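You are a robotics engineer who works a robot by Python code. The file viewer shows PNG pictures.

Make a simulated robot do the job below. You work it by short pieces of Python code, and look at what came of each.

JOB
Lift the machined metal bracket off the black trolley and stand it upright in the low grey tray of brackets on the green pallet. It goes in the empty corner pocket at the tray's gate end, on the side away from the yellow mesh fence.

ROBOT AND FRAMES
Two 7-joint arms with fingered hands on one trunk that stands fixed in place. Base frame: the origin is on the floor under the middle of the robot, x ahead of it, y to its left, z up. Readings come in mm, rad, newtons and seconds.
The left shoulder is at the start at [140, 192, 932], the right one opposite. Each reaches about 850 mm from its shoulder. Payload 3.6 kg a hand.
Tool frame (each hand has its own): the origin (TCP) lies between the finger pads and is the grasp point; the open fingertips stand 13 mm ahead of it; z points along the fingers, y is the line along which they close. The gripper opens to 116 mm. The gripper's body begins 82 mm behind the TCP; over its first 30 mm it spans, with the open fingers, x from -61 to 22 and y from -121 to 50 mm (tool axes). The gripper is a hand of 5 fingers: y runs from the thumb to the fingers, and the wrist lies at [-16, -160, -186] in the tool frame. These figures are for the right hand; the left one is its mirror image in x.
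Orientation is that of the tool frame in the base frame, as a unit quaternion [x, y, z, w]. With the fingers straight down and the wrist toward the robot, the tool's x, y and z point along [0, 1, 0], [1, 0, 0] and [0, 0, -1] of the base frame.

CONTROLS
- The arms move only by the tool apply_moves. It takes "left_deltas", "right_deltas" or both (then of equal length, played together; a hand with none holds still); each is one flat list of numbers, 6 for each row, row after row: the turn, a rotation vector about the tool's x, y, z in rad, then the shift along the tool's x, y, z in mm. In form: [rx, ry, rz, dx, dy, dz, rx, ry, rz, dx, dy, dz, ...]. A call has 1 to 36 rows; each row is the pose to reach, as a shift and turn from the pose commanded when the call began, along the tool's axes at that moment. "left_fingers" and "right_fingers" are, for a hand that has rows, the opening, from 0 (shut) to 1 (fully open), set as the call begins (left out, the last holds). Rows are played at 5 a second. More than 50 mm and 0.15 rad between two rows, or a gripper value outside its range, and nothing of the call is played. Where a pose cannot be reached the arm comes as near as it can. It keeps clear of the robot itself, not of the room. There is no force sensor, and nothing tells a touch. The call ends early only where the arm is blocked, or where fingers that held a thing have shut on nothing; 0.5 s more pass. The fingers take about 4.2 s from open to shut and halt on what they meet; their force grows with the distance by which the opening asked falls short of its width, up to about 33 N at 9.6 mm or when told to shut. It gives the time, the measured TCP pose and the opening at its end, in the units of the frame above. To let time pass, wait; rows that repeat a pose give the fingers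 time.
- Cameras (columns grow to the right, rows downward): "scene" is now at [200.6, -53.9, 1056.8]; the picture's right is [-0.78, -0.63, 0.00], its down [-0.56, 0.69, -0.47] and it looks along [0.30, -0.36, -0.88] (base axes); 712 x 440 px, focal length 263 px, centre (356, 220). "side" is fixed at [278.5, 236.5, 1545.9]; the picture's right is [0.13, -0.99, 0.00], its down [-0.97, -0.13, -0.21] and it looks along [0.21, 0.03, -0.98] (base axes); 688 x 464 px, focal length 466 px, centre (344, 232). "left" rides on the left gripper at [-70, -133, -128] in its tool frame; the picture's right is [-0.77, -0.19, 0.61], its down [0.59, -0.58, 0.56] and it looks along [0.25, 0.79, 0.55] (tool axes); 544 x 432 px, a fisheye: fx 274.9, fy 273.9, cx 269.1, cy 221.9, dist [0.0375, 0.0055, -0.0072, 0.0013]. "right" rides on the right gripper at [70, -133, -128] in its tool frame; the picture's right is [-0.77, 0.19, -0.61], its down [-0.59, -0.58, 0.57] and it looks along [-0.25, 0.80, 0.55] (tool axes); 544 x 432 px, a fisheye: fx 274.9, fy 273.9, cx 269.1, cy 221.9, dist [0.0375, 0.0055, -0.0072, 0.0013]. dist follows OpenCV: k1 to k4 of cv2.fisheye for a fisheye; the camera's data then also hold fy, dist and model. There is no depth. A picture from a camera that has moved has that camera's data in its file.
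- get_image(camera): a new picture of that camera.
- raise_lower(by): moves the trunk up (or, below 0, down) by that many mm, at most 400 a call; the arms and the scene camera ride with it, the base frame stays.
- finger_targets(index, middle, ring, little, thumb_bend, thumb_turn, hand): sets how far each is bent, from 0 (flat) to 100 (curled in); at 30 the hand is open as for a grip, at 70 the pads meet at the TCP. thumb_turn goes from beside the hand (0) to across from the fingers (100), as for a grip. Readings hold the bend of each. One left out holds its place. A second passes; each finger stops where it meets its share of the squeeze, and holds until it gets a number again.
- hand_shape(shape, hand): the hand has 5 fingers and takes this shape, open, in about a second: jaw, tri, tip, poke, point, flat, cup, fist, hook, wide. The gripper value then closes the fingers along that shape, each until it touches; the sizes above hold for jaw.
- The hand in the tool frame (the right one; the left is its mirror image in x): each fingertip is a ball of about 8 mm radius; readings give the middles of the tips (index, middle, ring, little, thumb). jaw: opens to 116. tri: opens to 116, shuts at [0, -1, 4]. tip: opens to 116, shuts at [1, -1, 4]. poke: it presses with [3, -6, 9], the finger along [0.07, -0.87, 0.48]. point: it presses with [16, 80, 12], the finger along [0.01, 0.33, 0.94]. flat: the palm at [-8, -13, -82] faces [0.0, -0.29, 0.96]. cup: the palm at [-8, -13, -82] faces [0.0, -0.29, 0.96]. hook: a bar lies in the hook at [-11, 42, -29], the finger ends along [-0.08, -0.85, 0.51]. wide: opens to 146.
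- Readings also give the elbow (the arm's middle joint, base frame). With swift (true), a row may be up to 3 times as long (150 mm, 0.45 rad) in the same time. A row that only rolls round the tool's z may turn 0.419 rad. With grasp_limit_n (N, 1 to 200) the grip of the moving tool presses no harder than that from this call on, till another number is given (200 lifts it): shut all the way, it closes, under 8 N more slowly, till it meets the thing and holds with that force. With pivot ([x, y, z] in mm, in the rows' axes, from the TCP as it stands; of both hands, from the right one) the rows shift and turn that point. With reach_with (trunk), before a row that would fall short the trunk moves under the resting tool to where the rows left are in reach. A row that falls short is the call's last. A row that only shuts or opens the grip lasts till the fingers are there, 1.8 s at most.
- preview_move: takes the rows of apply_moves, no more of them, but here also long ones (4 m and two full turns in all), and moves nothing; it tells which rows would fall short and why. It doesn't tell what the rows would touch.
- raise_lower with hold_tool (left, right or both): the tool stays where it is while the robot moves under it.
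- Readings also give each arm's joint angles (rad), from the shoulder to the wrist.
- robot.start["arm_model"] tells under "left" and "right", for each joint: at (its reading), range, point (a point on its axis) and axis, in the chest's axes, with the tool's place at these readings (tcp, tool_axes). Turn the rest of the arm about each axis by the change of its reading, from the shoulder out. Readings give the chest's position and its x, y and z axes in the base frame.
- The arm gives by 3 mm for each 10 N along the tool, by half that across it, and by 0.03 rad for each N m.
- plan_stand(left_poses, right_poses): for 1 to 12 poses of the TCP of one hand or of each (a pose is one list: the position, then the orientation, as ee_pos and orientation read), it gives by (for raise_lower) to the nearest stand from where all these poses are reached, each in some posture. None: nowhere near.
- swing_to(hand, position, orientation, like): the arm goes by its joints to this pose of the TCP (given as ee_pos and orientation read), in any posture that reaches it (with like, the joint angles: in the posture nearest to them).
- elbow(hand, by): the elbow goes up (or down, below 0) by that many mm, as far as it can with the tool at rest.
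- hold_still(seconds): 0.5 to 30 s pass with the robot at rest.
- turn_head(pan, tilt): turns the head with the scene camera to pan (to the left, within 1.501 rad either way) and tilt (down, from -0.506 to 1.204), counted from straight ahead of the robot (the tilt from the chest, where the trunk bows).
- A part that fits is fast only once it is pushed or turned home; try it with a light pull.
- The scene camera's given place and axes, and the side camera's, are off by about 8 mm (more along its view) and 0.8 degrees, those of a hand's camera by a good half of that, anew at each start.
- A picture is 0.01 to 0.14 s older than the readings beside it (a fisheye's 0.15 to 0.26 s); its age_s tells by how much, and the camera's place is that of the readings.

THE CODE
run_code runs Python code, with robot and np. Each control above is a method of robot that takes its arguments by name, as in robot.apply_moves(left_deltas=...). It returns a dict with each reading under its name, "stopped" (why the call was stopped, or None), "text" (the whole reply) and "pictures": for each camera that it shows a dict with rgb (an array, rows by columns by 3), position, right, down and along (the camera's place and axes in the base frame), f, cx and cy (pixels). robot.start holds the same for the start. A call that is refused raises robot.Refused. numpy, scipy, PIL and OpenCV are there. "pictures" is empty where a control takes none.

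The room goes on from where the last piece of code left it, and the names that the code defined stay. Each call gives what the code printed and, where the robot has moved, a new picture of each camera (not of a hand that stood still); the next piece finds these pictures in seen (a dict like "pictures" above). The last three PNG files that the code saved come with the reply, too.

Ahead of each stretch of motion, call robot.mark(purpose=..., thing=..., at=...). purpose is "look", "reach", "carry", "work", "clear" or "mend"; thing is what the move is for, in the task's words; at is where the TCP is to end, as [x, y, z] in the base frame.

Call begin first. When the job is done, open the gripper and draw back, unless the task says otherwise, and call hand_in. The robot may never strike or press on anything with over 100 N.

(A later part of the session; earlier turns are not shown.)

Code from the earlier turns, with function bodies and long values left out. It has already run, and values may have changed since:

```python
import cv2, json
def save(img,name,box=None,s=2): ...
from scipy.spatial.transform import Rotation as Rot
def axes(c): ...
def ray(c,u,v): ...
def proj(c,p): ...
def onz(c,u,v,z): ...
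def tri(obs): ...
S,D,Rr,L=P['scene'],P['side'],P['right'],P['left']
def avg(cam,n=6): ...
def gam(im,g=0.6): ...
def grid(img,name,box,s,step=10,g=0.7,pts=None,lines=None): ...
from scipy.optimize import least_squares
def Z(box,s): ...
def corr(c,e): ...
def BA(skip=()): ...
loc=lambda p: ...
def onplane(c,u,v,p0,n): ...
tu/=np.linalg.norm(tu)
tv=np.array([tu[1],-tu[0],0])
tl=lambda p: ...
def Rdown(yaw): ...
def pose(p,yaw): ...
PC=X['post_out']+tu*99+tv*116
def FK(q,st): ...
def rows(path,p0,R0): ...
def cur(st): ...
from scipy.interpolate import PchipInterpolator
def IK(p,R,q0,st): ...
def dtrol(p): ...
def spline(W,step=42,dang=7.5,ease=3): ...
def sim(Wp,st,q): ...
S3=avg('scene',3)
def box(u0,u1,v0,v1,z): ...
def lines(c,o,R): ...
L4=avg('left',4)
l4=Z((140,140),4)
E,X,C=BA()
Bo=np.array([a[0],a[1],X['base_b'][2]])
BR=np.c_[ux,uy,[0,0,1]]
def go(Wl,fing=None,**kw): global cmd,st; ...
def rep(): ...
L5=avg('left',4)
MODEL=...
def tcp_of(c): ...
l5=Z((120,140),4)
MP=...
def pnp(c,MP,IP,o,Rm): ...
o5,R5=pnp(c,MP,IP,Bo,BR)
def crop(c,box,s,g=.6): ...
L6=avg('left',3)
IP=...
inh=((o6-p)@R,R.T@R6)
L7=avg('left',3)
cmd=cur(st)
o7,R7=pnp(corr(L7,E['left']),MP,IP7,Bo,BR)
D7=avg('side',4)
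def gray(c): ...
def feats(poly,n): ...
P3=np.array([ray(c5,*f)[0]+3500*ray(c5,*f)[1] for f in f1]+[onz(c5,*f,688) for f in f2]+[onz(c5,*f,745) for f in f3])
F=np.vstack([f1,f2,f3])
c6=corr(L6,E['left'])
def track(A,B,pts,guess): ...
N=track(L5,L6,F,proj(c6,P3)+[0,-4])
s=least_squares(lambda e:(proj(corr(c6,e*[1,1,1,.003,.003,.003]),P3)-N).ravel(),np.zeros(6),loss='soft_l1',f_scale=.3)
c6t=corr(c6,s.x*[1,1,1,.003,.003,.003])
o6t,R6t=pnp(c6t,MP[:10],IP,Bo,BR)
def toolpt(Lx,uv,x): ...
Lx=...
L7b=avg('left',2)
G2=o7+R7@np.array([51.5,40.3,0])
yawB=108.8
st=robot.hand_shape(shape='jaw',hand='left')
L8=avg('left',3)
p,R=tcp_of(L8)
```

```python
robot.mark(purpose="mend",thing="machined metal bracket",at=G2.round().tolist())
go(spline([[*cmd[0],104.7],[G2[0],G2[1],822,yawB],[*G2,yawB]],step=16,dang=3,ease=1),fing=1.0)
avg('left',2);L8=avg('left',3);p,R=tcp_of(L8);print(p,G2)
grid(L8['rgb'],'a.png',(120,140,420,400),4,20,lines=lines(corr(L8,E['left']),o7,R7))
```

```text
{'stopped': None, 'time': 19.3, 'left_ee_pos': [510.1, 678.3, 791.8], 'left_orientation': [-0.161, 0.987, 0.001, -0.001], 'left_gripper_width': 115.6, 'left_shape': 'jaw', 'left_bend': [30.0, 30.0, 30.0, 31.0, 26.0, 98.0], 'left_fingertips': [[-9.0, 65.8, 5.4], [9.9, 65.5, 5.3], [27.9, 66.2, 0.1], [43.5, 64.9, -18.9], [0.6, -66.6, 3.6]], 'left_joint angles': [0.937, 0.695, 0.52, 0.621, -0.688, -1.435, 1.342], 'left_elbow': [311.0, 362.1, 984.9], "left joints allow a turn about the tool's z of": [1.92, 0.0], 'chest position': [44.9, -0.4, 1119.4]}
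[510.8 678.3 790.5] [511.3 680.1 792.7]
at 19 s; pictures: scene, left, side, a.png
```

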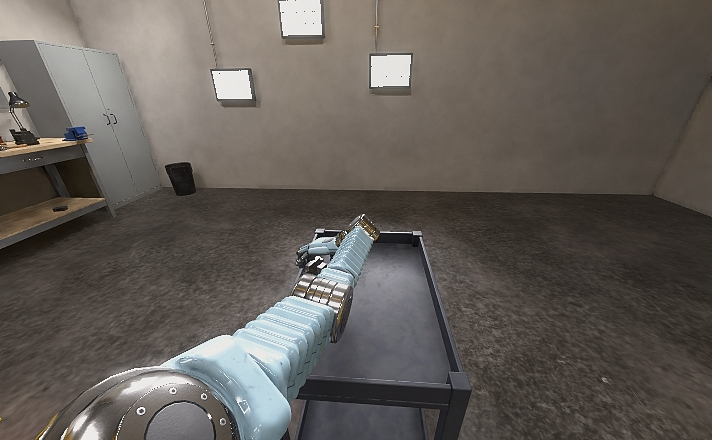

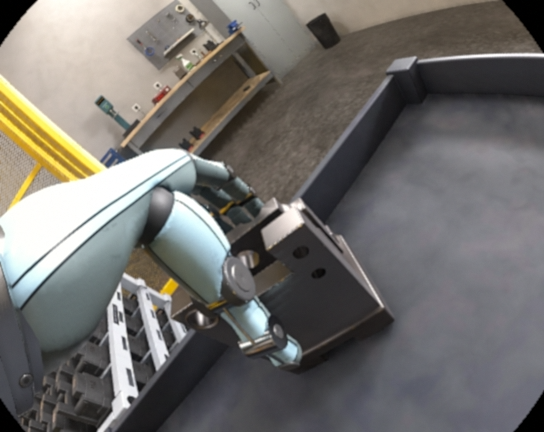

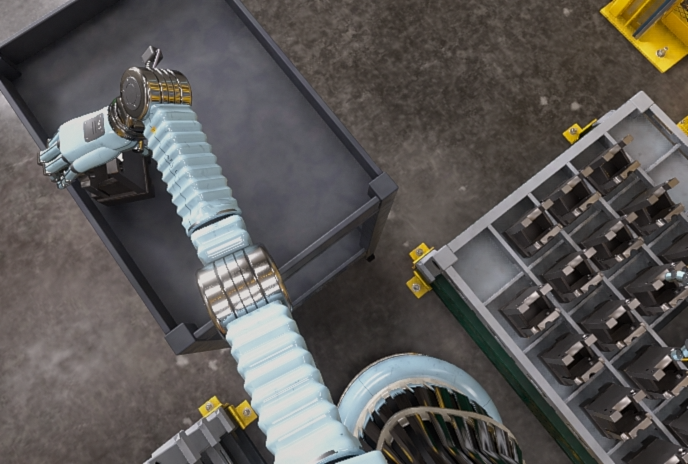

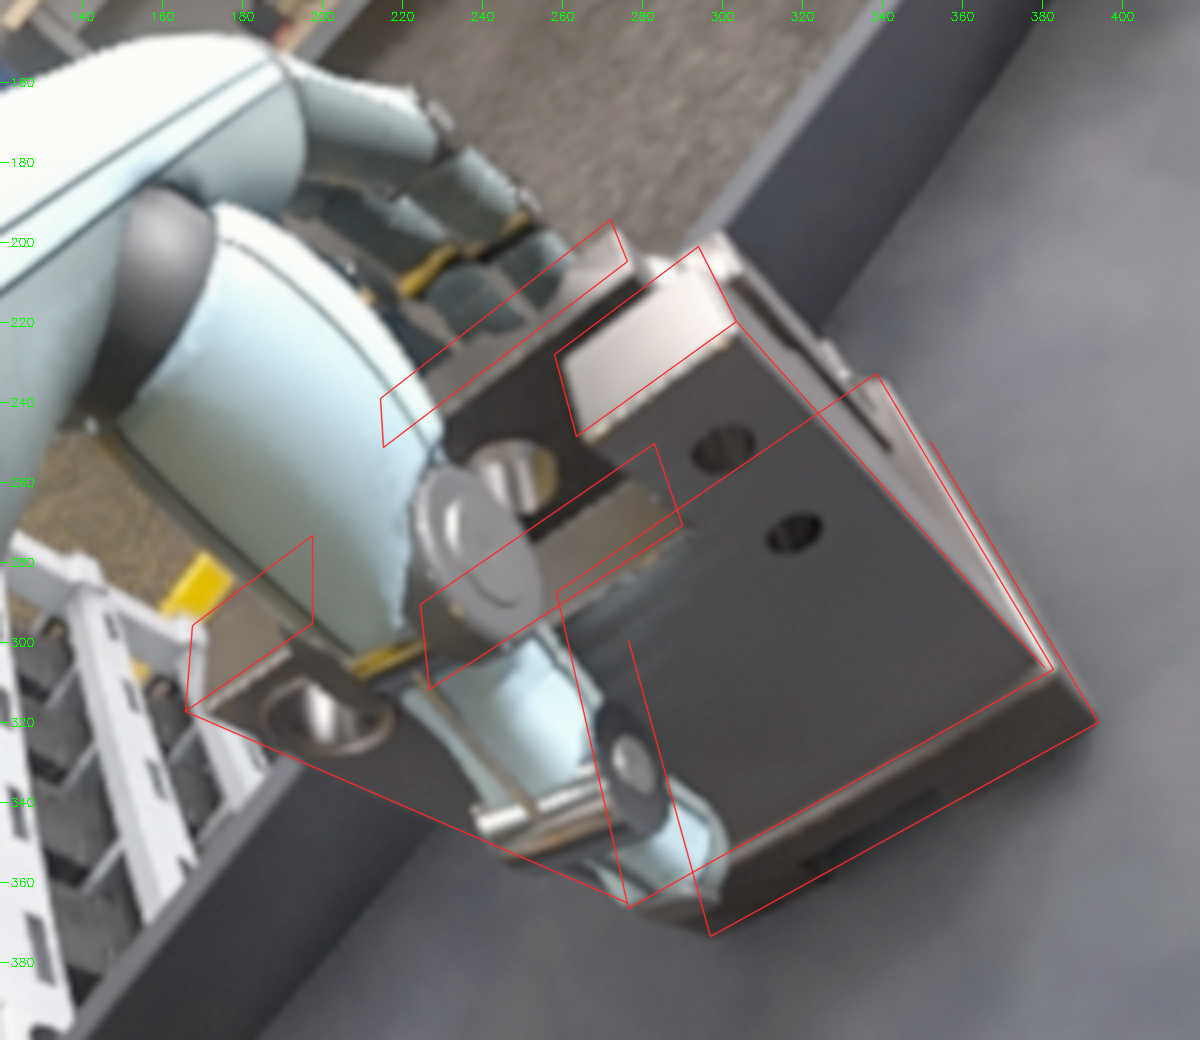

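```python
robot.mark(purpose="mend",thing="machined metal bracket",at=G2.round().tolist())
st=robot.apply_moves(left_deltas=[0.]*6*10,left_fingers=0.0);rep()
avg('left',2);L9=avg('left',3);p,R=tcp_of(L9);print(p,G2)
print((np.array(st['left_fingertips'])@R.T+p-o7)@R7)
grid(L9['rgb'],'a.png',(120,140,420,400),4,20,lines=lines(corr(L9,E['left']),o7,R7))
```

```text
{'stopped': None, 'time': 22.6, 'left_ee_pos': [510.2, 677.8, 792.2], 'left_orientation': [-0.16, 0.987, 0.006, -0.001], 'left_gripper_width': 92.1, 'left_shape': 'jaw', 'left_bend': [40.0, 40.0, 40.0, 43.0, 38.0, 99.0], 'left_fingertips': [[-8.0, 50.9, 5.4], [10.5, 51.8, 3.8], [27.6, 52.0, -0.3], [44.2, 49.4, -16.8], [0.9, -52.5, 5.1]], 'left_joint angles': [0.93, 0.689, 0.515, 0.632, -0.693, -1.435, 1.342], 'left_elbow': [306.8, 359.3, 983.5], "left joints allow a turn about the tool's z of": [1.92, 0.0], 'chest position': [44.8, -0.7, 1119.4]}
[512.3 678.  792.5] [511.3 680.1 792.7]
[[ 59.4  89.3  99.9]
 [ 40.9  90.5 101.3]
 [ 23.8  90.9 105.2]
 [  7.   88.4 121.5]
 [ 49.  -14.   99.1]]
at 23 s; pictures: scene, left, side, a.png
```

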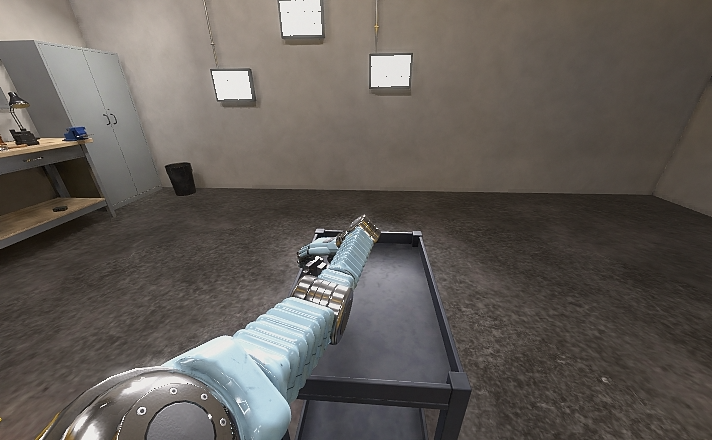

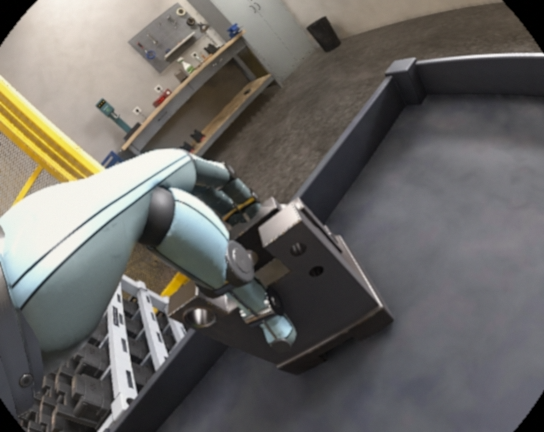

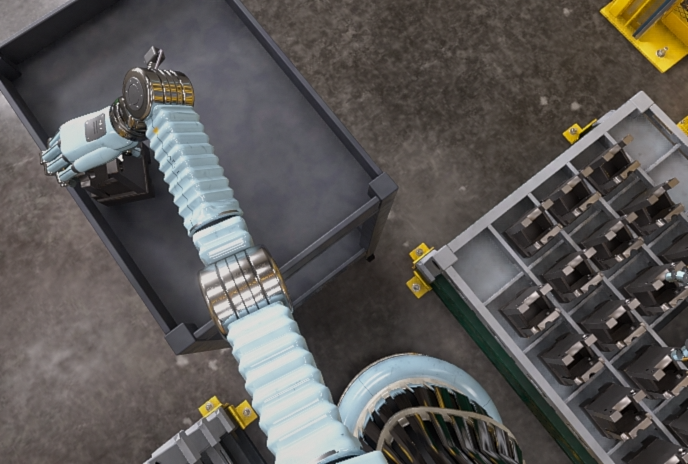

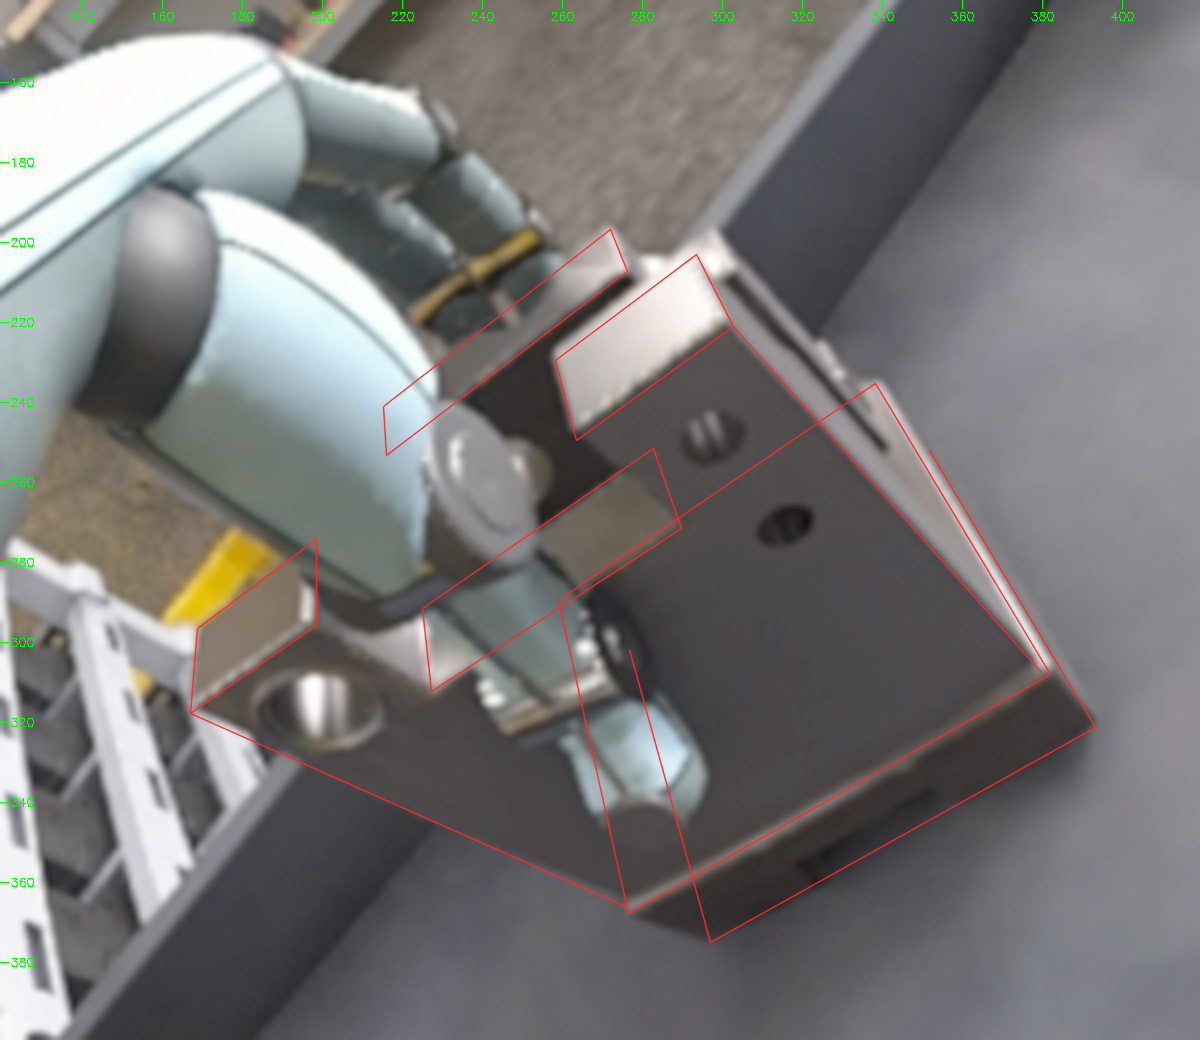

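```python
c9=corr(L9,E['left']);p9,R9=tcp_of(L9)
IP9=np.array([l5(*q) for q in [(729,321),(693,250),(572,433),(310,623),(186,712),(1050,672),(626,908),(1093,725),(709,940),(683,522),(612,226)]])
o9,Rb9=pnp(c9,MP,IP9,o7,R7)
TP=np.vstack([IP9[[0,2,4,5,6,7,8,10]],[l5(712,436),l5(786,525),l5(317,710)]])
TM=np.vstack([MP[[0,2,4,5,6,7,8,10]],[(onplane(c9,*u,o9,Rb9[:,1])-o9)@Rb9 for u in TP[-3:]]])
TP=proj(c9,TM@Rb9.T+o9)
def feats(Lx,poly,n):
    m=np.zeros((432,544),np.uint8);cv2.fillPoly(m,[np.array(poly)],255);return cv2.goodFeaturesToTrack(gray(Lx),n,.02,8,mask=m)[:,0]
f1=feats(L9,[(90,110),(170,0),(345,10),(345,70),(200,135)],40);f2=feats(L9,[(355,175),(425,120),(535,115),(530,330),(440,420),(320,425),(415,335)],60);f3=feats(L9,[(380,52),(422,52),(422,80),(380,80)],4)
P3=np.array([ray(c9,*f)[0]+3500*ray(c9,*f)[1] for f in f1]+[onz(c9,*f,688) for f in f2]+[onz(c9,*f,745) for f in f3]);F=np.vstack([f1,f2,f3])
lastTP=TP.copy()
def check(bg=True,name='a.png'):
    global lastTP,inh,Lx
    avg('left',2);Lx=avg('left',3);c=corr(Lx,E['left']);p,R=tcp_of(Lx)
    lastTP=track(L9,Lx,TP,lastTP)
    o,Rb=pnp(c,TM,lastTP,p+R@((o9-p9)@R9),R@R9.T@Rb9);inh=((o-p)@R,R.T@Rb)
    print('sag',p-cmd[0],'rot',np.degrees(Rot.from_matrix(cmd[1].T@R).as_rotvec()),'TCP in bracket',(p-o)@Rb,'turn in hand',np.degrees(Rot.from_matrix((R9.T@Rb9).T@inh[1]).as_rotvec()))
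    if bg:
        N=track(L9,Lx,F,proj(c,P3)+[0,-3]);k=np.array([1,1,1,.003,.003,.003])
        s=least_squares(lambda e:(proj(corr(c,e*k),P3)-N).ravel(),np.zeros(6),loss='soft_l1',f_scale=.3);ct=corr(c,s.x*k)
        ot,Rt=pnp(ct,TM,lastTP,o,Rb);print('hidden',ct['position']-c['position'],'corner z',(np.array(MODEL[5])@Rt.T+ot)[:,2]-(np.array(MODEL[5])@Rb9.T+o9)[:,2])
    grid(Lx['rgb'],name,(120,140,420,400),4,20,lines=lines(c,o,Rb));return o,Rb
check()
robot.mark(purpose="carry",thing="machined metal bracket",at=PC.round().tolist())
go(np.array([[*(G2+[0,0,dz]),yawB] for dz in (4,8,12,16,20,24,27,30)]))
_=check()
```

```text
rms 0.45
rms 0.04
sag [ 1.  -2.1 -0.2] rot [-0.8 -0.   0.5] TCP in bracket [ 50.4  38.3 103.8] turn in hand [0. 0. 0.]
rms 0.04
hidden [ 0. -0. -0.] corner z [-0.  -0.  -0.1 -0. ]
{'stopped': 'stopped in row 8 (left hand): the held thing left the tool; the commanded pose is now the measured one', 'time': 24.5, 'left_ee_pos': [509.3, 681.0, 824.7], 'left_orientation': [-0.162, 0.987, 0.001, 0.001], 'left_gripper_width': 35.1, 'left_shape': 'jaw', 'left_bend': [56.0, 52.0, 45.0, 45.0, 53.0, 100.0], 'left_fingertips': [[-7.7, 28.2, 3.9], [9.9, 34.7, 2.9], [27.6, 44.5, 0.3], [42.3, 47.5, -16.0], [-0.8, -29.1, 5.6]], 'left_joint angles': [0.941, 0.705, 0.524, 0.712, -0.681, -1.504, 1.274], 'left_elbow': [304.7, 361.1, 990.7], "left joints allow a turn about the tool's z of": [1.92, 0.0], 'chest position': [43.7, -0.2, 1120.2]}
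rms 25.64
sag [-0.2  0.1  1.9] rot [-0.2 -0.   0.1] TCP in bracket [ 47.3  41.  107.6] turn in hand [-2.6 -2.  -4.3]
rms 25.64
hidden [-0.5 -1.3  3.1] corner z [26.5 31.9 35.7 30.3]
at 25 s; pictures: scene, left, side, a.png
```

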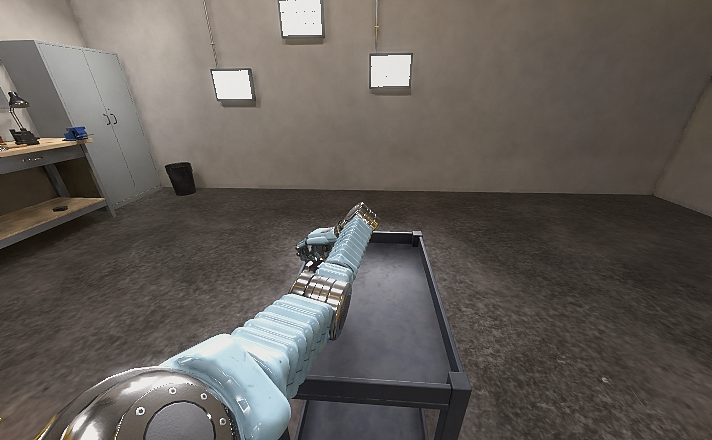

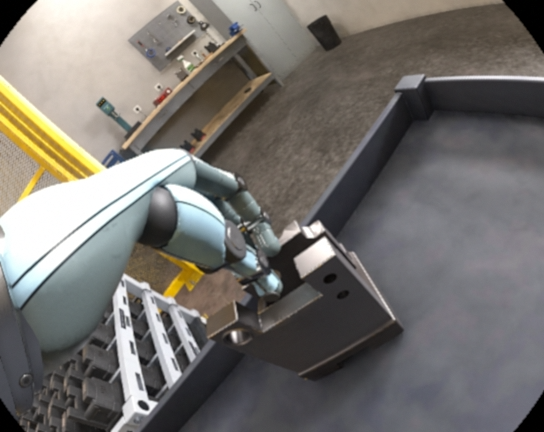

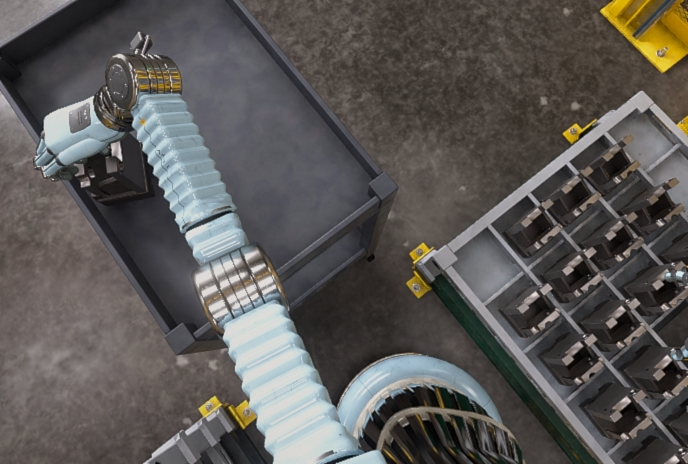

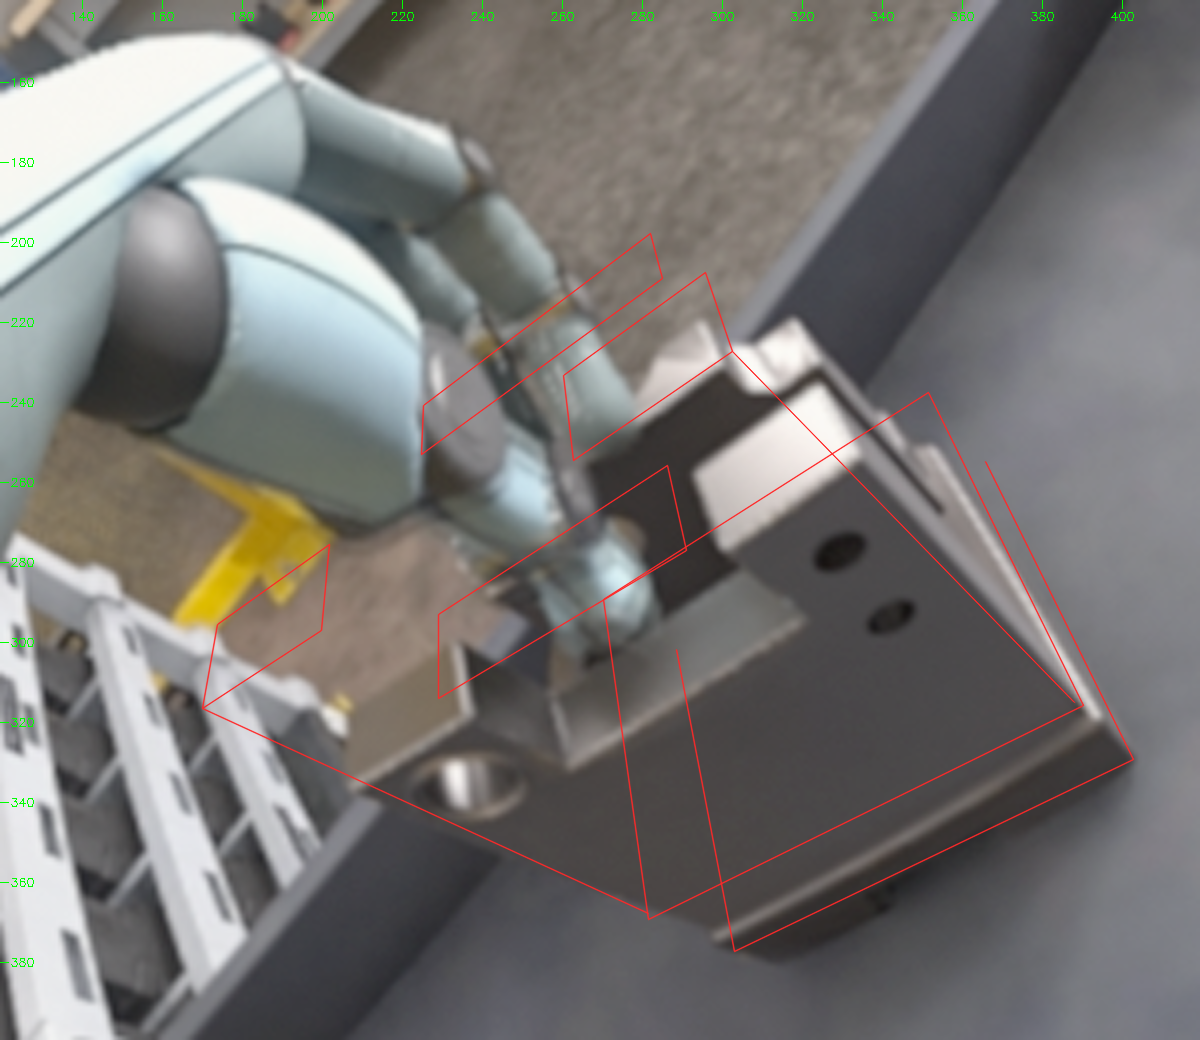

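```python
cmd=cur(st)
for i in range(4): La=avg('left',3)
La=avg('left',3);Da=avg('side',3);Sa=avg('scene',3);print(tcp_of(La)[0])
for x in (-21,-19,-17):
    print(x)
    for nm,pip,dip in [('open',(440,122),(523,197)),('51load',(443,116),(535,215)),('28',(475,160),(570,295)),('10',(495,185),(595,325)),('shut',(515,200),(612,352))]:
        A_=toolpt(La,l5(*pip),x);B_=toolpt(La,l5(*dip),x+1);print(nm,A_,B_,np.linalg.norm(A_-B_).round(1))
print('prox root',toolpt(La,l5(310,118),-9),toolpt(La,l5(305,135),-9))
grid(La['rgb'],'a.png',(120,140,420,400),4,20,lines=lines(corr(La,E['left']),o9,Rb9))
grid(Sa['rgb'],'b.png',(285,215,355,285),13,10)
grid(Da['rgb'],'c.png',(25,95,165,215),8,10,lines=lines(corr(Da,E['side']),o9,Rb9))
```

```text
[511.2 679.9 824.7]
-21
open [-21.   47.3 -52.7] [-20.   53.9 -26.3] 27.2
51load [-21.   51.9 -51.4] [-20.   50.4 -23.2] 28.2
28 [-21.   45.1 -43.1] [-20.   27.1 -18. ] 30.9
10 [-21.   42.2 -37.9] [-20.   24.  -11.4] 32.1
shut [-21.   44.4 -31.7] [-20.   19.   -7.7] 34.9
-19
open [-19.   54.7 -49.8] [-18.   61.5 -22.5] 28.2
51load [-19.   59.5 -48.5] [-18.   57.8 -19.3] 29.3
28 [-19.   52.5 -39.9] [-18.   33.5 -13.9] 32.2
10 [-19.   49.4 -34.4] [-18.   30.4  -7. ] 33.4
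shut [-19.   51.7 -28. ] [-18.   25.2  -3.2] 36.3
-17
open [-17.   62.1 -47. ] [-16.   69.  -18.6] 29.2
51load [-17.   67.1 -45.6] [-16.   65.2 -15.3] 30.4
28 [-17.   59.8 -36.7] [-16.   40.   -9.8] 33.4
10 [-17.   56.7 -31. ] [-16.   36.8  -2.6] 34.7
shut [-17.   59.  -24.3] [-16.   31.4   1.4] 37.8
prox root [ -9.   34.8 -73.6] [ -9.   27.  -74.3]
at 26 s; pictures: a.png, b.png, c.png
```

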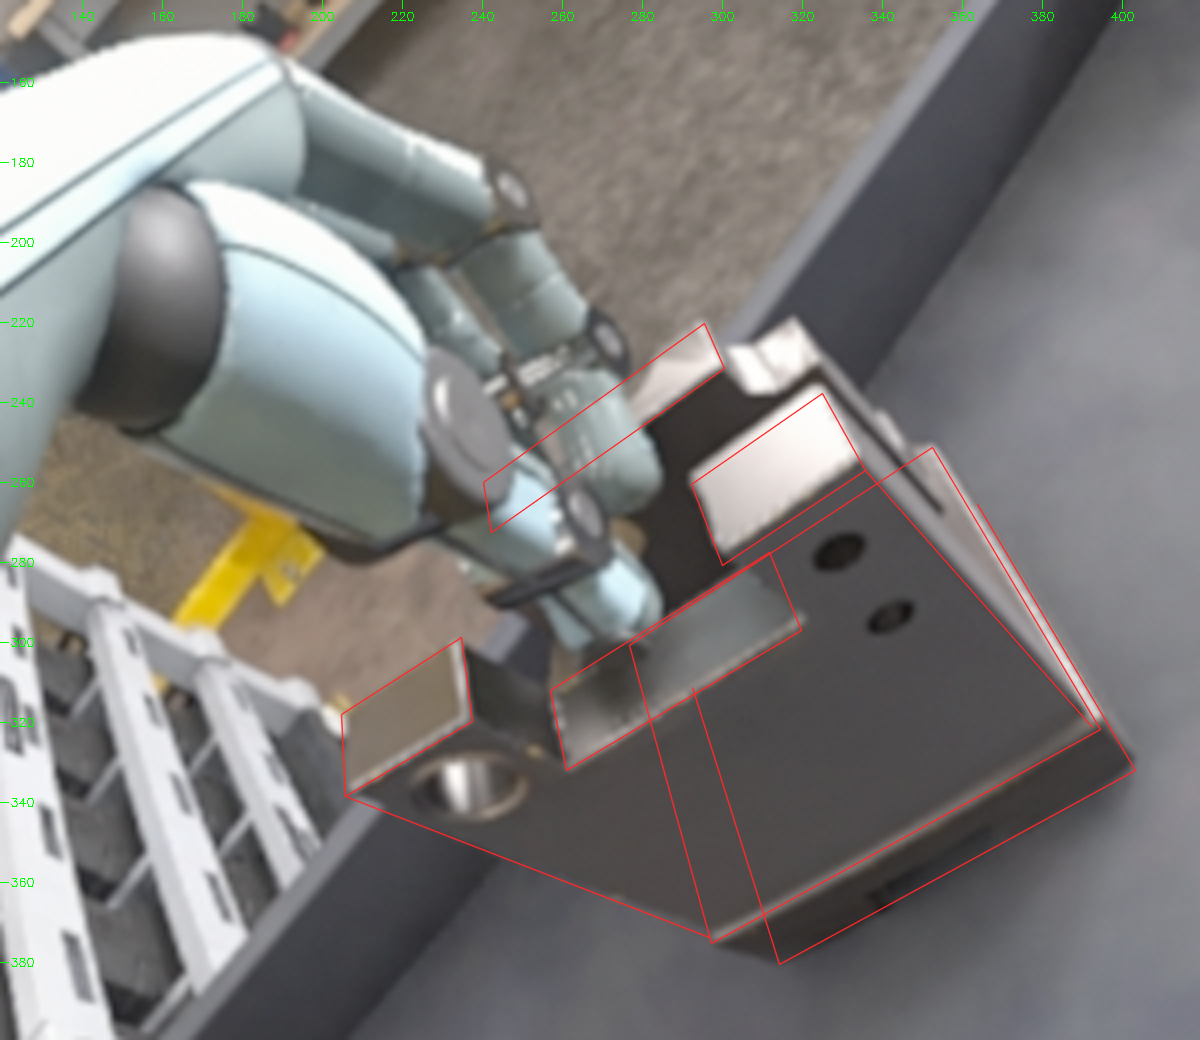

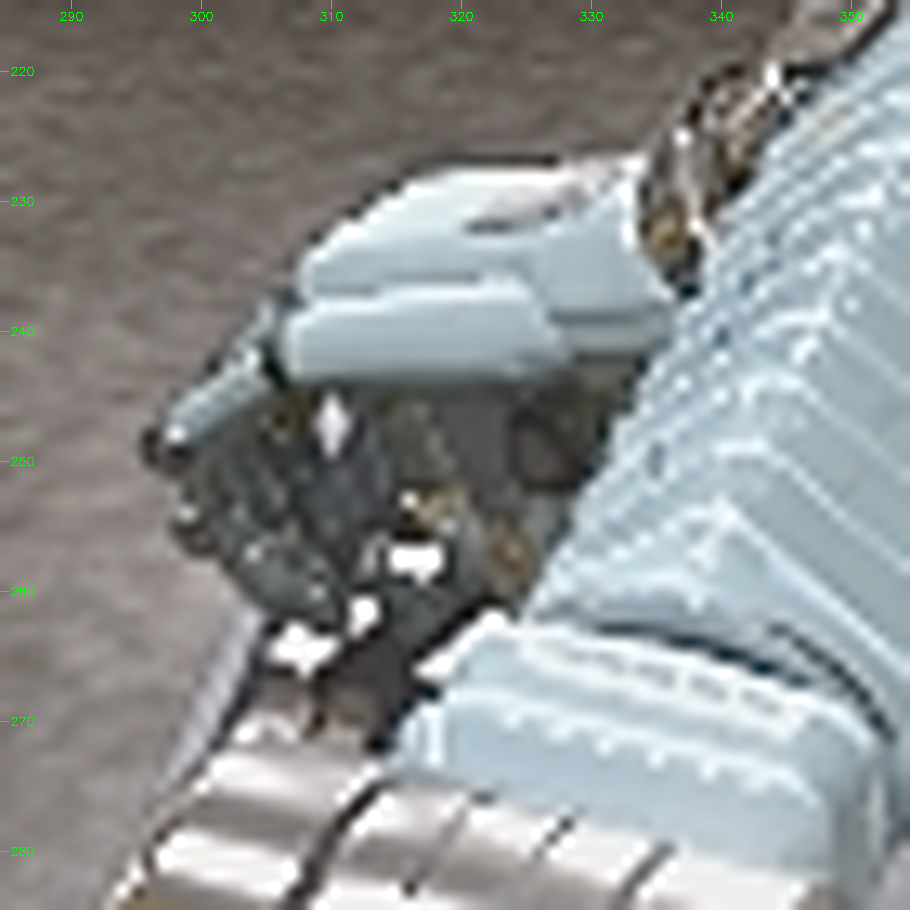

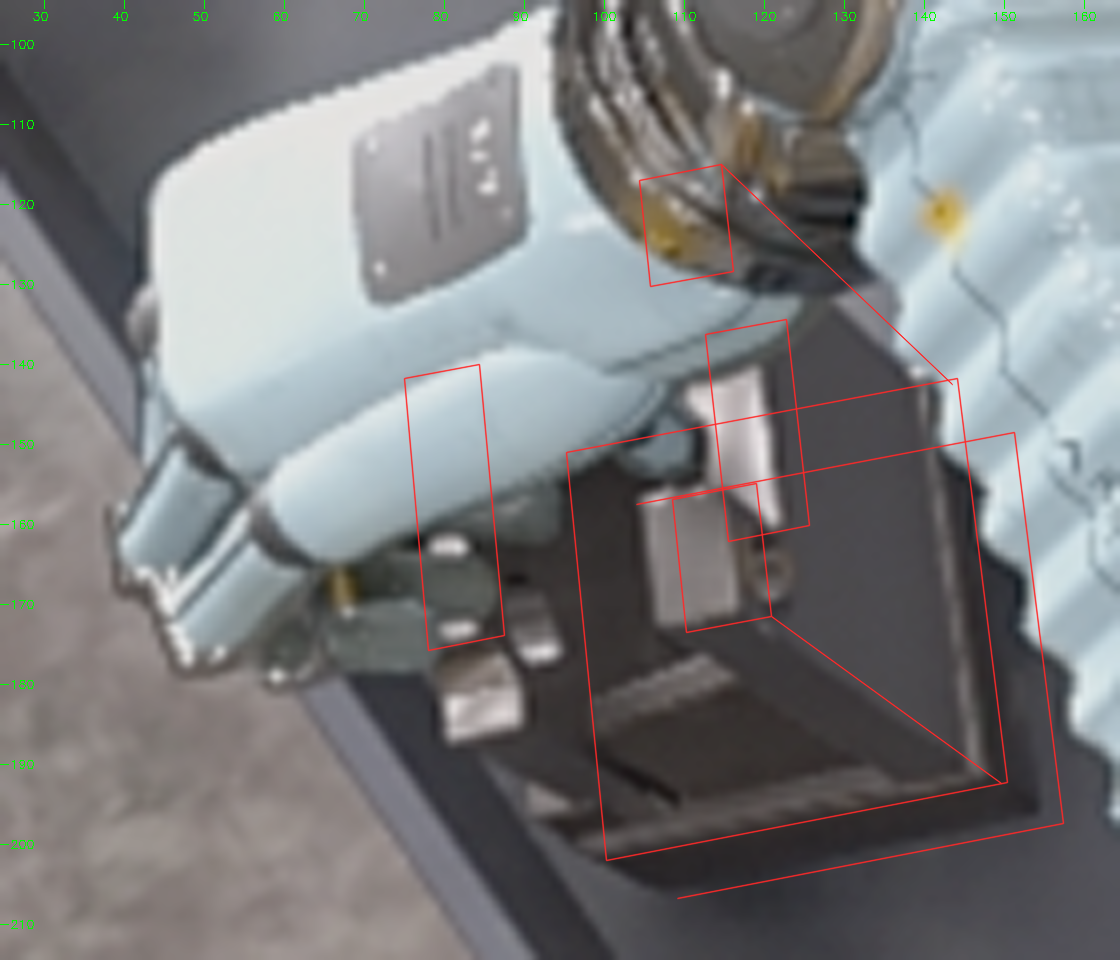

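```python
pa,Ra=tcp_of(La);ca=corr(Da,E['side']);cs=corr(Sa,E['scene'])
T=lambda w:(w-pa)@Ra
for n,uv,x in [('little mcp',(57.5,161),42),('little pip',(47,175),44),('little dip',(61,176),44),('ring mcp',(51,149),24),('ring pip',(42,164),26),('ring tip',(83,167),28)]: print(n,T(onplane(ca,*uv,pa+Ra[:,0]*x,Ra[:,0])))
for n,uv,x in [('little mcp',(306.5,241),42),('little pip',(297.7,248.3),44),('palm under',(312,244.3),45),('palm under',(325,244.3),42)]: print(n,T(onplane(cs,*uv,pa+Ra[:,0]*x,Ra[:,0])))
def Rp(yaw,pit): return Rdown(yaw)@Rot.from_rotvec([-np.radians(pit),0,0]).as_matrix()
print(Rp(0,30)*100)
G3=o9+Rb9@np.array([52,6,96]);print(G3)
PB=X['post_out']+tu*98+tv*116;PB[2]=264
P3_=PB+tu*(6-45)+[0,0,96];print(P3_)
def chest(dz):
    t=dz/180;ang=np.arcsin(.3641)*(1-t)+np.arcsin(.1487)*t
    return {'chest position':[109.4-65*t+8*t*(1-t),-.4,939+dz],'chest axes':[[np.cos(ang),0,-np.sin(ang)],[0,1,0],[np.sin(ang),0,np.cos(ang)]]}
for dz in (180,140,100,60,0):
    s_=chest(dz);q=np.array(st['left_joint angles'])
    for pit in (0,10,20,30):q,e=IK(G3,Rp(yawB,pit),q,s_)
    J=FK(q,s_)[2];print(dz,round(e,1),J[3],J[5],min(dtrol(J[3]+(J[5]-J[3])*t) for t in np.linspace(0,1,8)).round(),np.round(q,2).tolist())
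P_=lambda p,R:list(map(float,p))+Rot.from_matrix(R).as_quat().tolist()
print(robot.plan_stand(left_poses=[P_(G3,Rp(yawB,30))])['text'])
for pit in (25,30,40): print(pit,robot.plan_stand(left_poses=[P_(P3_,Rp(-45,pit)),P_(P3_+[0,0,150],Rp(-45,pit))])['text'])
for dz in (0,-60,-100):
    s_=chest(dz);q=np.array([0.48,0.09,-0.54,1.84,0.28,-1.21,0])
    for h in (300,200,100,0):q,e=IK(P3_+[0,0,h],Rp(-45,30),q,s_)
    J=FK(q,s_)[2];print(dz,round(e,1),J[3],J[5],np.round(q,2).tolist())
```

```text
little mcp [ 42.   22.5 -73.4]
little pip [ 44.   60.6 -36.9]
little dip [ 44.   46.6 -24. ]
ring mcp [ 24.   27.6 -78.6]
ring pip [ 26.   65.1 -40.1]
ring tip [28.  19.8 -7.4]
little mcp [ 42.   16.1 -84.6]
little pip [ 44.   53.2 -48.6]
palm under [ 45.   -6.9 -81.7]
palm under [ 42.  -52.6 -94.1]
[[  0.   86.6  50. ]
 [100.    0.    0. ]
 [  0.   50.  -86.6]]
[524.3 648.  784.5]
[460.4 -97.1 360. ]
180 5.5 [339.8 310.  990.7] [577.5 421.2 868.6] 124.0 [1.05, 0.57, 0.19, 0.19, -1.08, -1.42, 1.89]
140 0.0 [313.  325.5 897.7] [583.7 423.2 865.8] 121.0 [0.88, 0.57, 0.23, 0.74, -1.03, -1.58, 1.59]
100 0.0 [307.8 338.4 843.4] [583.7 423.2 865.8] 102.0 [0.84, 0.6, 0.25, 1.0, -0.99, -1.67, 1.42]
60 0.0 [310.5 352.4 801.6] [583.7 423.2 865.8] 65.0 [0.84, 0.66, 0.26, 1.18, -0.96, -1.75, 1.28]
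0 0.0 [321.9 375.  752. ] [583.7 423.2 865.8] 11.0 [0.88, 0.76, 0.28, 1.37, -0.91, -1.85, 1.12]
by: -300.0
25 by: -300.0
30 by: -300.0
40 by: -300.0
0 0.1 [149.2 240.5 621.2] [307.8  78.3 441.4] [0.35, 0.25, -0.78, 1.18, 0.25, 0.36, -0.07]
-60 0.2 [ 57.3 133.9 575.3] [307.9  78.3 441.5] [0.07, -0.17, -0.15, 1.54, 1.53, -0.59, -1.95]
-100 0.2 [ 53.1 180.1 533.7] [307.9  78.2 441.6] [0.07, -0.01, -0.34, 1.74, 1.4, -0.41, -1.65]
at 26 s; pictures: scene, left, side
```

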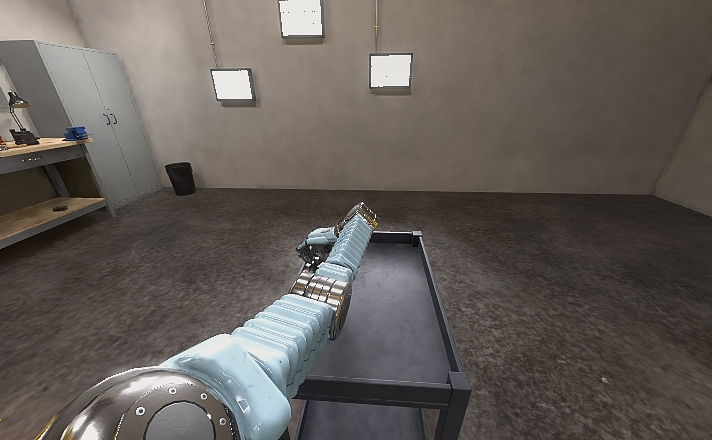

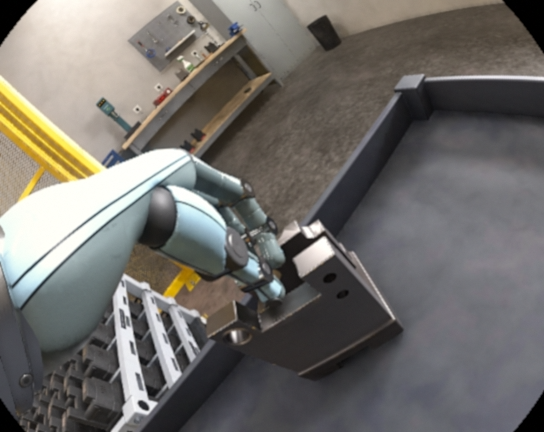

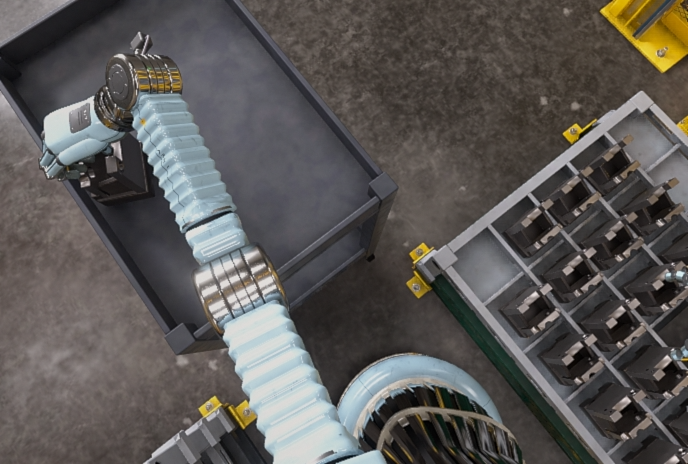

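```python
for pit in (24,27,30): print(pit,robot.preview_move(left_deltas=rows([(G3+[0,0,45],Rp(yawB,pit)),(G3,Rp(yawB,pit))],*cmd))['text'])
print(robot.preview_move(left_deltas=rows([(G3+[0,0,120],Rp(yawB,30)),([600,350,900],Rp(48,30)),([560,50,880],Rp(-10,30)),(P3_+[0,0,360],Rp(-45,30)),(P3_+[0,0,180],Rp(-45,30)),(P3_,Rp(-45,30))],*cmd))['text'])
print(robot.plan_stand(left_poses=[P_(G2,Rp(yawB,0))])['text'])
```

```text
24 every row is in reach
left fingertips at the last pose, as now bent (base frame): [[532.0, 656.0, 783.0], [512.0, 654.0, 785.0], [493.0, 658.0, 793.0], [480.0, 648.0, 810.0], [530.0, 634.0, 772.0]]
27 left hand would fall short: row 2 (row 2: the arm is stretched; short by 9.0 mm and 0.0 rad; the last pose is in reach with the trunk moved by -100.0 mm; with reach_with the robot looks for a place from which the rows are in reach)
left fingertips at the last pose, as now bent (base frame): [[532.0, 656.0, 783.0], [512.0, 654.0, 785.0], [494.0, 657.0, 794.0], [480.0, 646.0, 810.0], [530.0, 634.0, 772.0]]
30 left hand would fall short: row 2 (row 2: the arm is stretched; short by 21.0 mm and 0.0 rad; the last pose is in reach with the trunk moved by -100.0 mm; with reach_with the robot looks for a place from which the rows are in reach)
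left fingertips at the last pose, as now bent (base frame): [[532.0, 656.0, 783.0], [512.0, 654.0, 786.0], [494.0, 657.0, 795.0], [481.0, 645.0, 811.0], [530.0, 635.0, 771.0]]
left hand would fall short: row 6 (row 6: the arm is stretched; short by 130.0 mm and 0.0 rad; the last pose is in reach with the trunk moved by -200.0 mm; with reach_with the robot looks for a place from which the rows are in reach)
left fingertips at the last pose, as now bent (base frame): [[458.0, -107.0, 359.0], [474.0, -97.0, 361.0], [492.0, -91.0, 371.0], [499.0, -75.0, 386.0], [451.0, -87.0, 346.0]]
by: -300.0
at 26 s; pictures: scene, side
```

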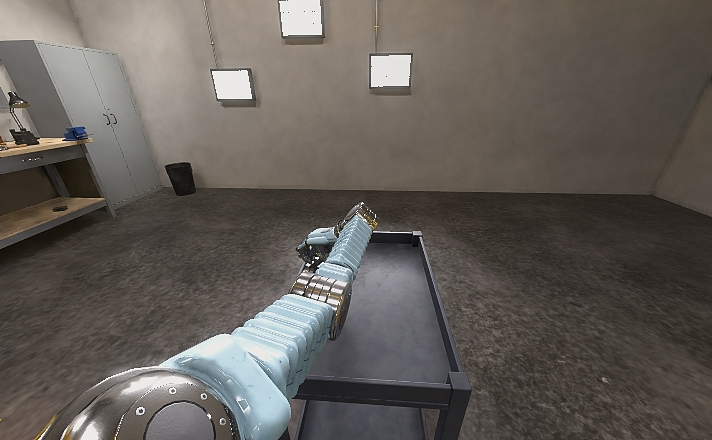

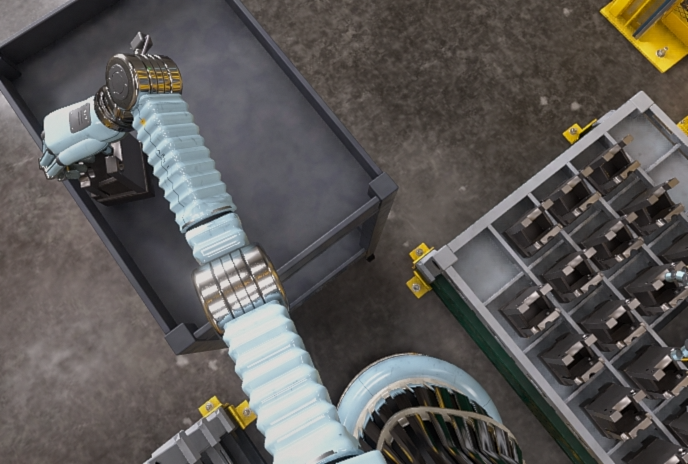

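```python
def spline5(W,step=42,dang=7.5,ease=3):
    W=np.array(W,float);m=lambda A:np.maximum(np.linalg.norm(np.diff(A[:,:3],axis=0),axis=1)/step,np.linalg.norm(np.diff(A[:,3:],axis=0),axis=1)/dang)
    s=np.r_[0,np.cumsum(m(W))];Fq=PchipInterpolator(s,W)(np.linspace(0,s[-1],2000));s=np.r_[0,np.cumsum(m(Fq))]
    n=int(np.ceil(s[-1]))
    while True:
        w=np.array([min(1,(i+1)/(ease+1),(n-i)/(ease+1)) for i in range(n)])
        if w.sum()>=s[-1]:break
        n+=1
    t=np.cumsum(w)/w.sum()*s[-1]
    return np.array([np.interp(t,s,Fq[:,k]) for k in range(W.shape[1])]).T
def RW(w):
    R=Rp(w[3],w[4])
    if len(w)>5: R=Rot.from_rotvec(Rdown(w[3])[:,1]*np.radians(w[5])).as_matrix()@R
    return R
def go(Wl,fing=None,**kw):
    global cmd,st,wl
    pth=[(np.array(w[:3]),RW(w)) for w in Wl]
    k={} if fing is None else dict(left_fingers=fing)
    st=robot.apply_moves(left_deltas=rows(pth,*cmd),**k,**kw);cmd=pth[-1] if st['stopped'] is None else cur(st);wl=np.array(Wl[-1]);rep()
B=lambda u,v,z:o9+Rb9@np.array([u,v,96.])+[0,0,z-96]
robot.mark(purpose="mend",thing="machined metal bracket",at=B(52.5,8,122).round().tolist())
go(spline5([[*cmd[0],yawB,0],[*B(52,31,156),yawB,9],[*B(52.5,8,172),yawB,30]],step=20,dang=6,ease=1),fing=0.45)
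avg('left',4);Lb=avg('left',3);p,R=tcp_of(Lb);print((p-o9)@Rb9)
grid(Lb['rgb'],'a.png',(130,140,430,432),4,20,lines=lines(corr(Lb,E['left']),o9,Rb9))
```

```text
{'stopped': None, 'time': 27.8, 'left_ee_pos': [524.2, 650.2, 861.2], 'left_orientation': [-0.157, 0.953, 0.256, -0.042], 'left_gripper_width': 51.5, 'left_shape': 'jaw', 'left_bend': [52.0, 52.0, 52.0, 52.0, 52.0, 100.0], 'left_fingertips': [[-8.6, 33.0, 5.3], [10.1, 33.9, 5.2], [27.6, 35.5, 0.3], [43.2, 37.2, -17.1], [0.0, -33.4, 5.2]], 'left_joint angles': [0.909, 0.585, 0.218, 0.709, -1.035, -1.59, 1.538], 'left_elbow': [311.0, 326.2, 959.4], "left joints allow a turn about the tool's z of": [2.443, 0.0], 'chest position': [44.0, 0.2, 1120.0]}
[ 52.2   7.2 173.1]
at 28 s; pictures: scene, left, side, a.png
```

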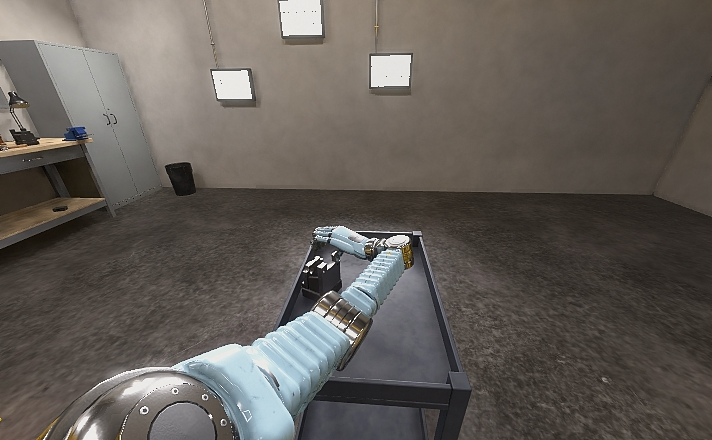

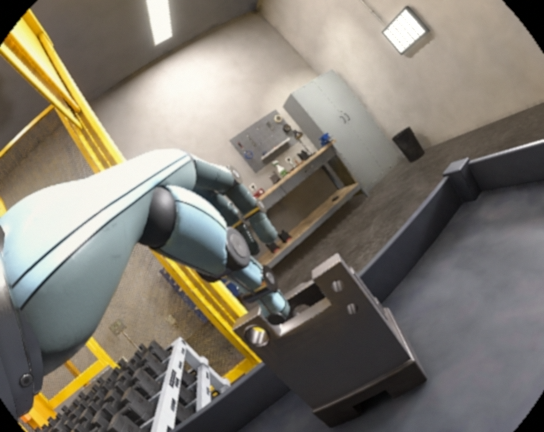

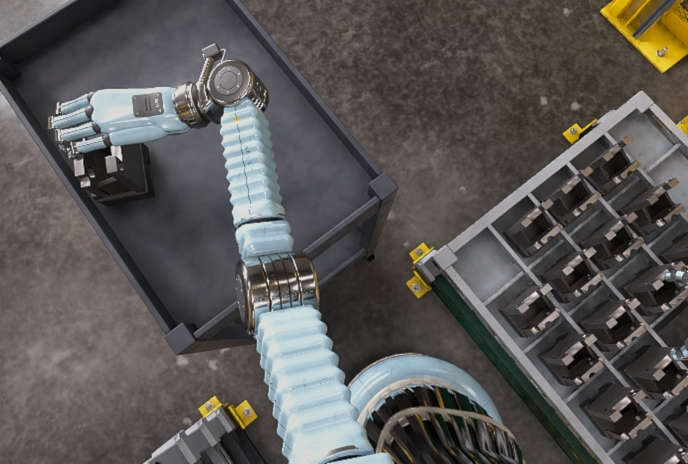

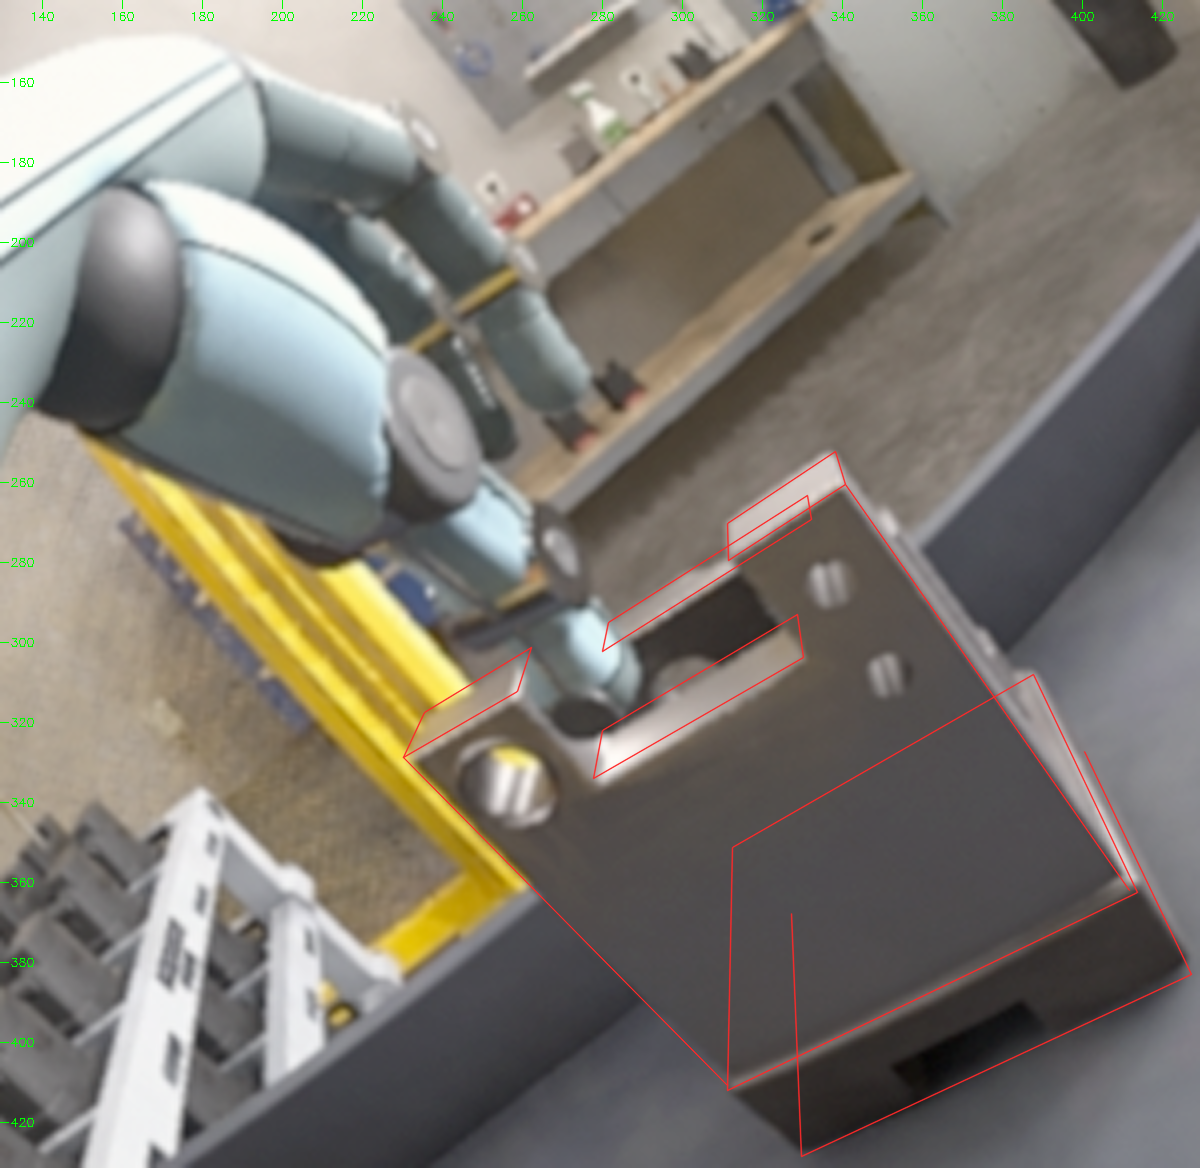

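```python
Db=avg('side',4);Sb=avg('scene',4);pb,Rb_=tcp_of(Lb);tips=np.array(st['left_fingertips'])@Rb_.T+pb
print((tips-o9)@Rb9)
c=corr(Sb,E['scene']);grid(Sb['rgb'],'a.png',(295,215,385,300),12,10,pts=proj(c,tips),lines=lines(c,o9,Rb9)[:4])
c=corr(Db,E['side']);grid(Db['rgb'],'b.png',(40,75,190,205),8,10,pts=proj(c,tips),lines=lines(c,o9,Rb9)[:4])
```

```text
[[ 60.9  38.4 185.1]
 [ 42.2  39.3 185.5]
 [ 24.7  38.3 190.3]
 [  8.8  31.2 206. ]
 [ 52.2 -19.1 151.9]]
at 28 s; pictures: a.png, b.png
```

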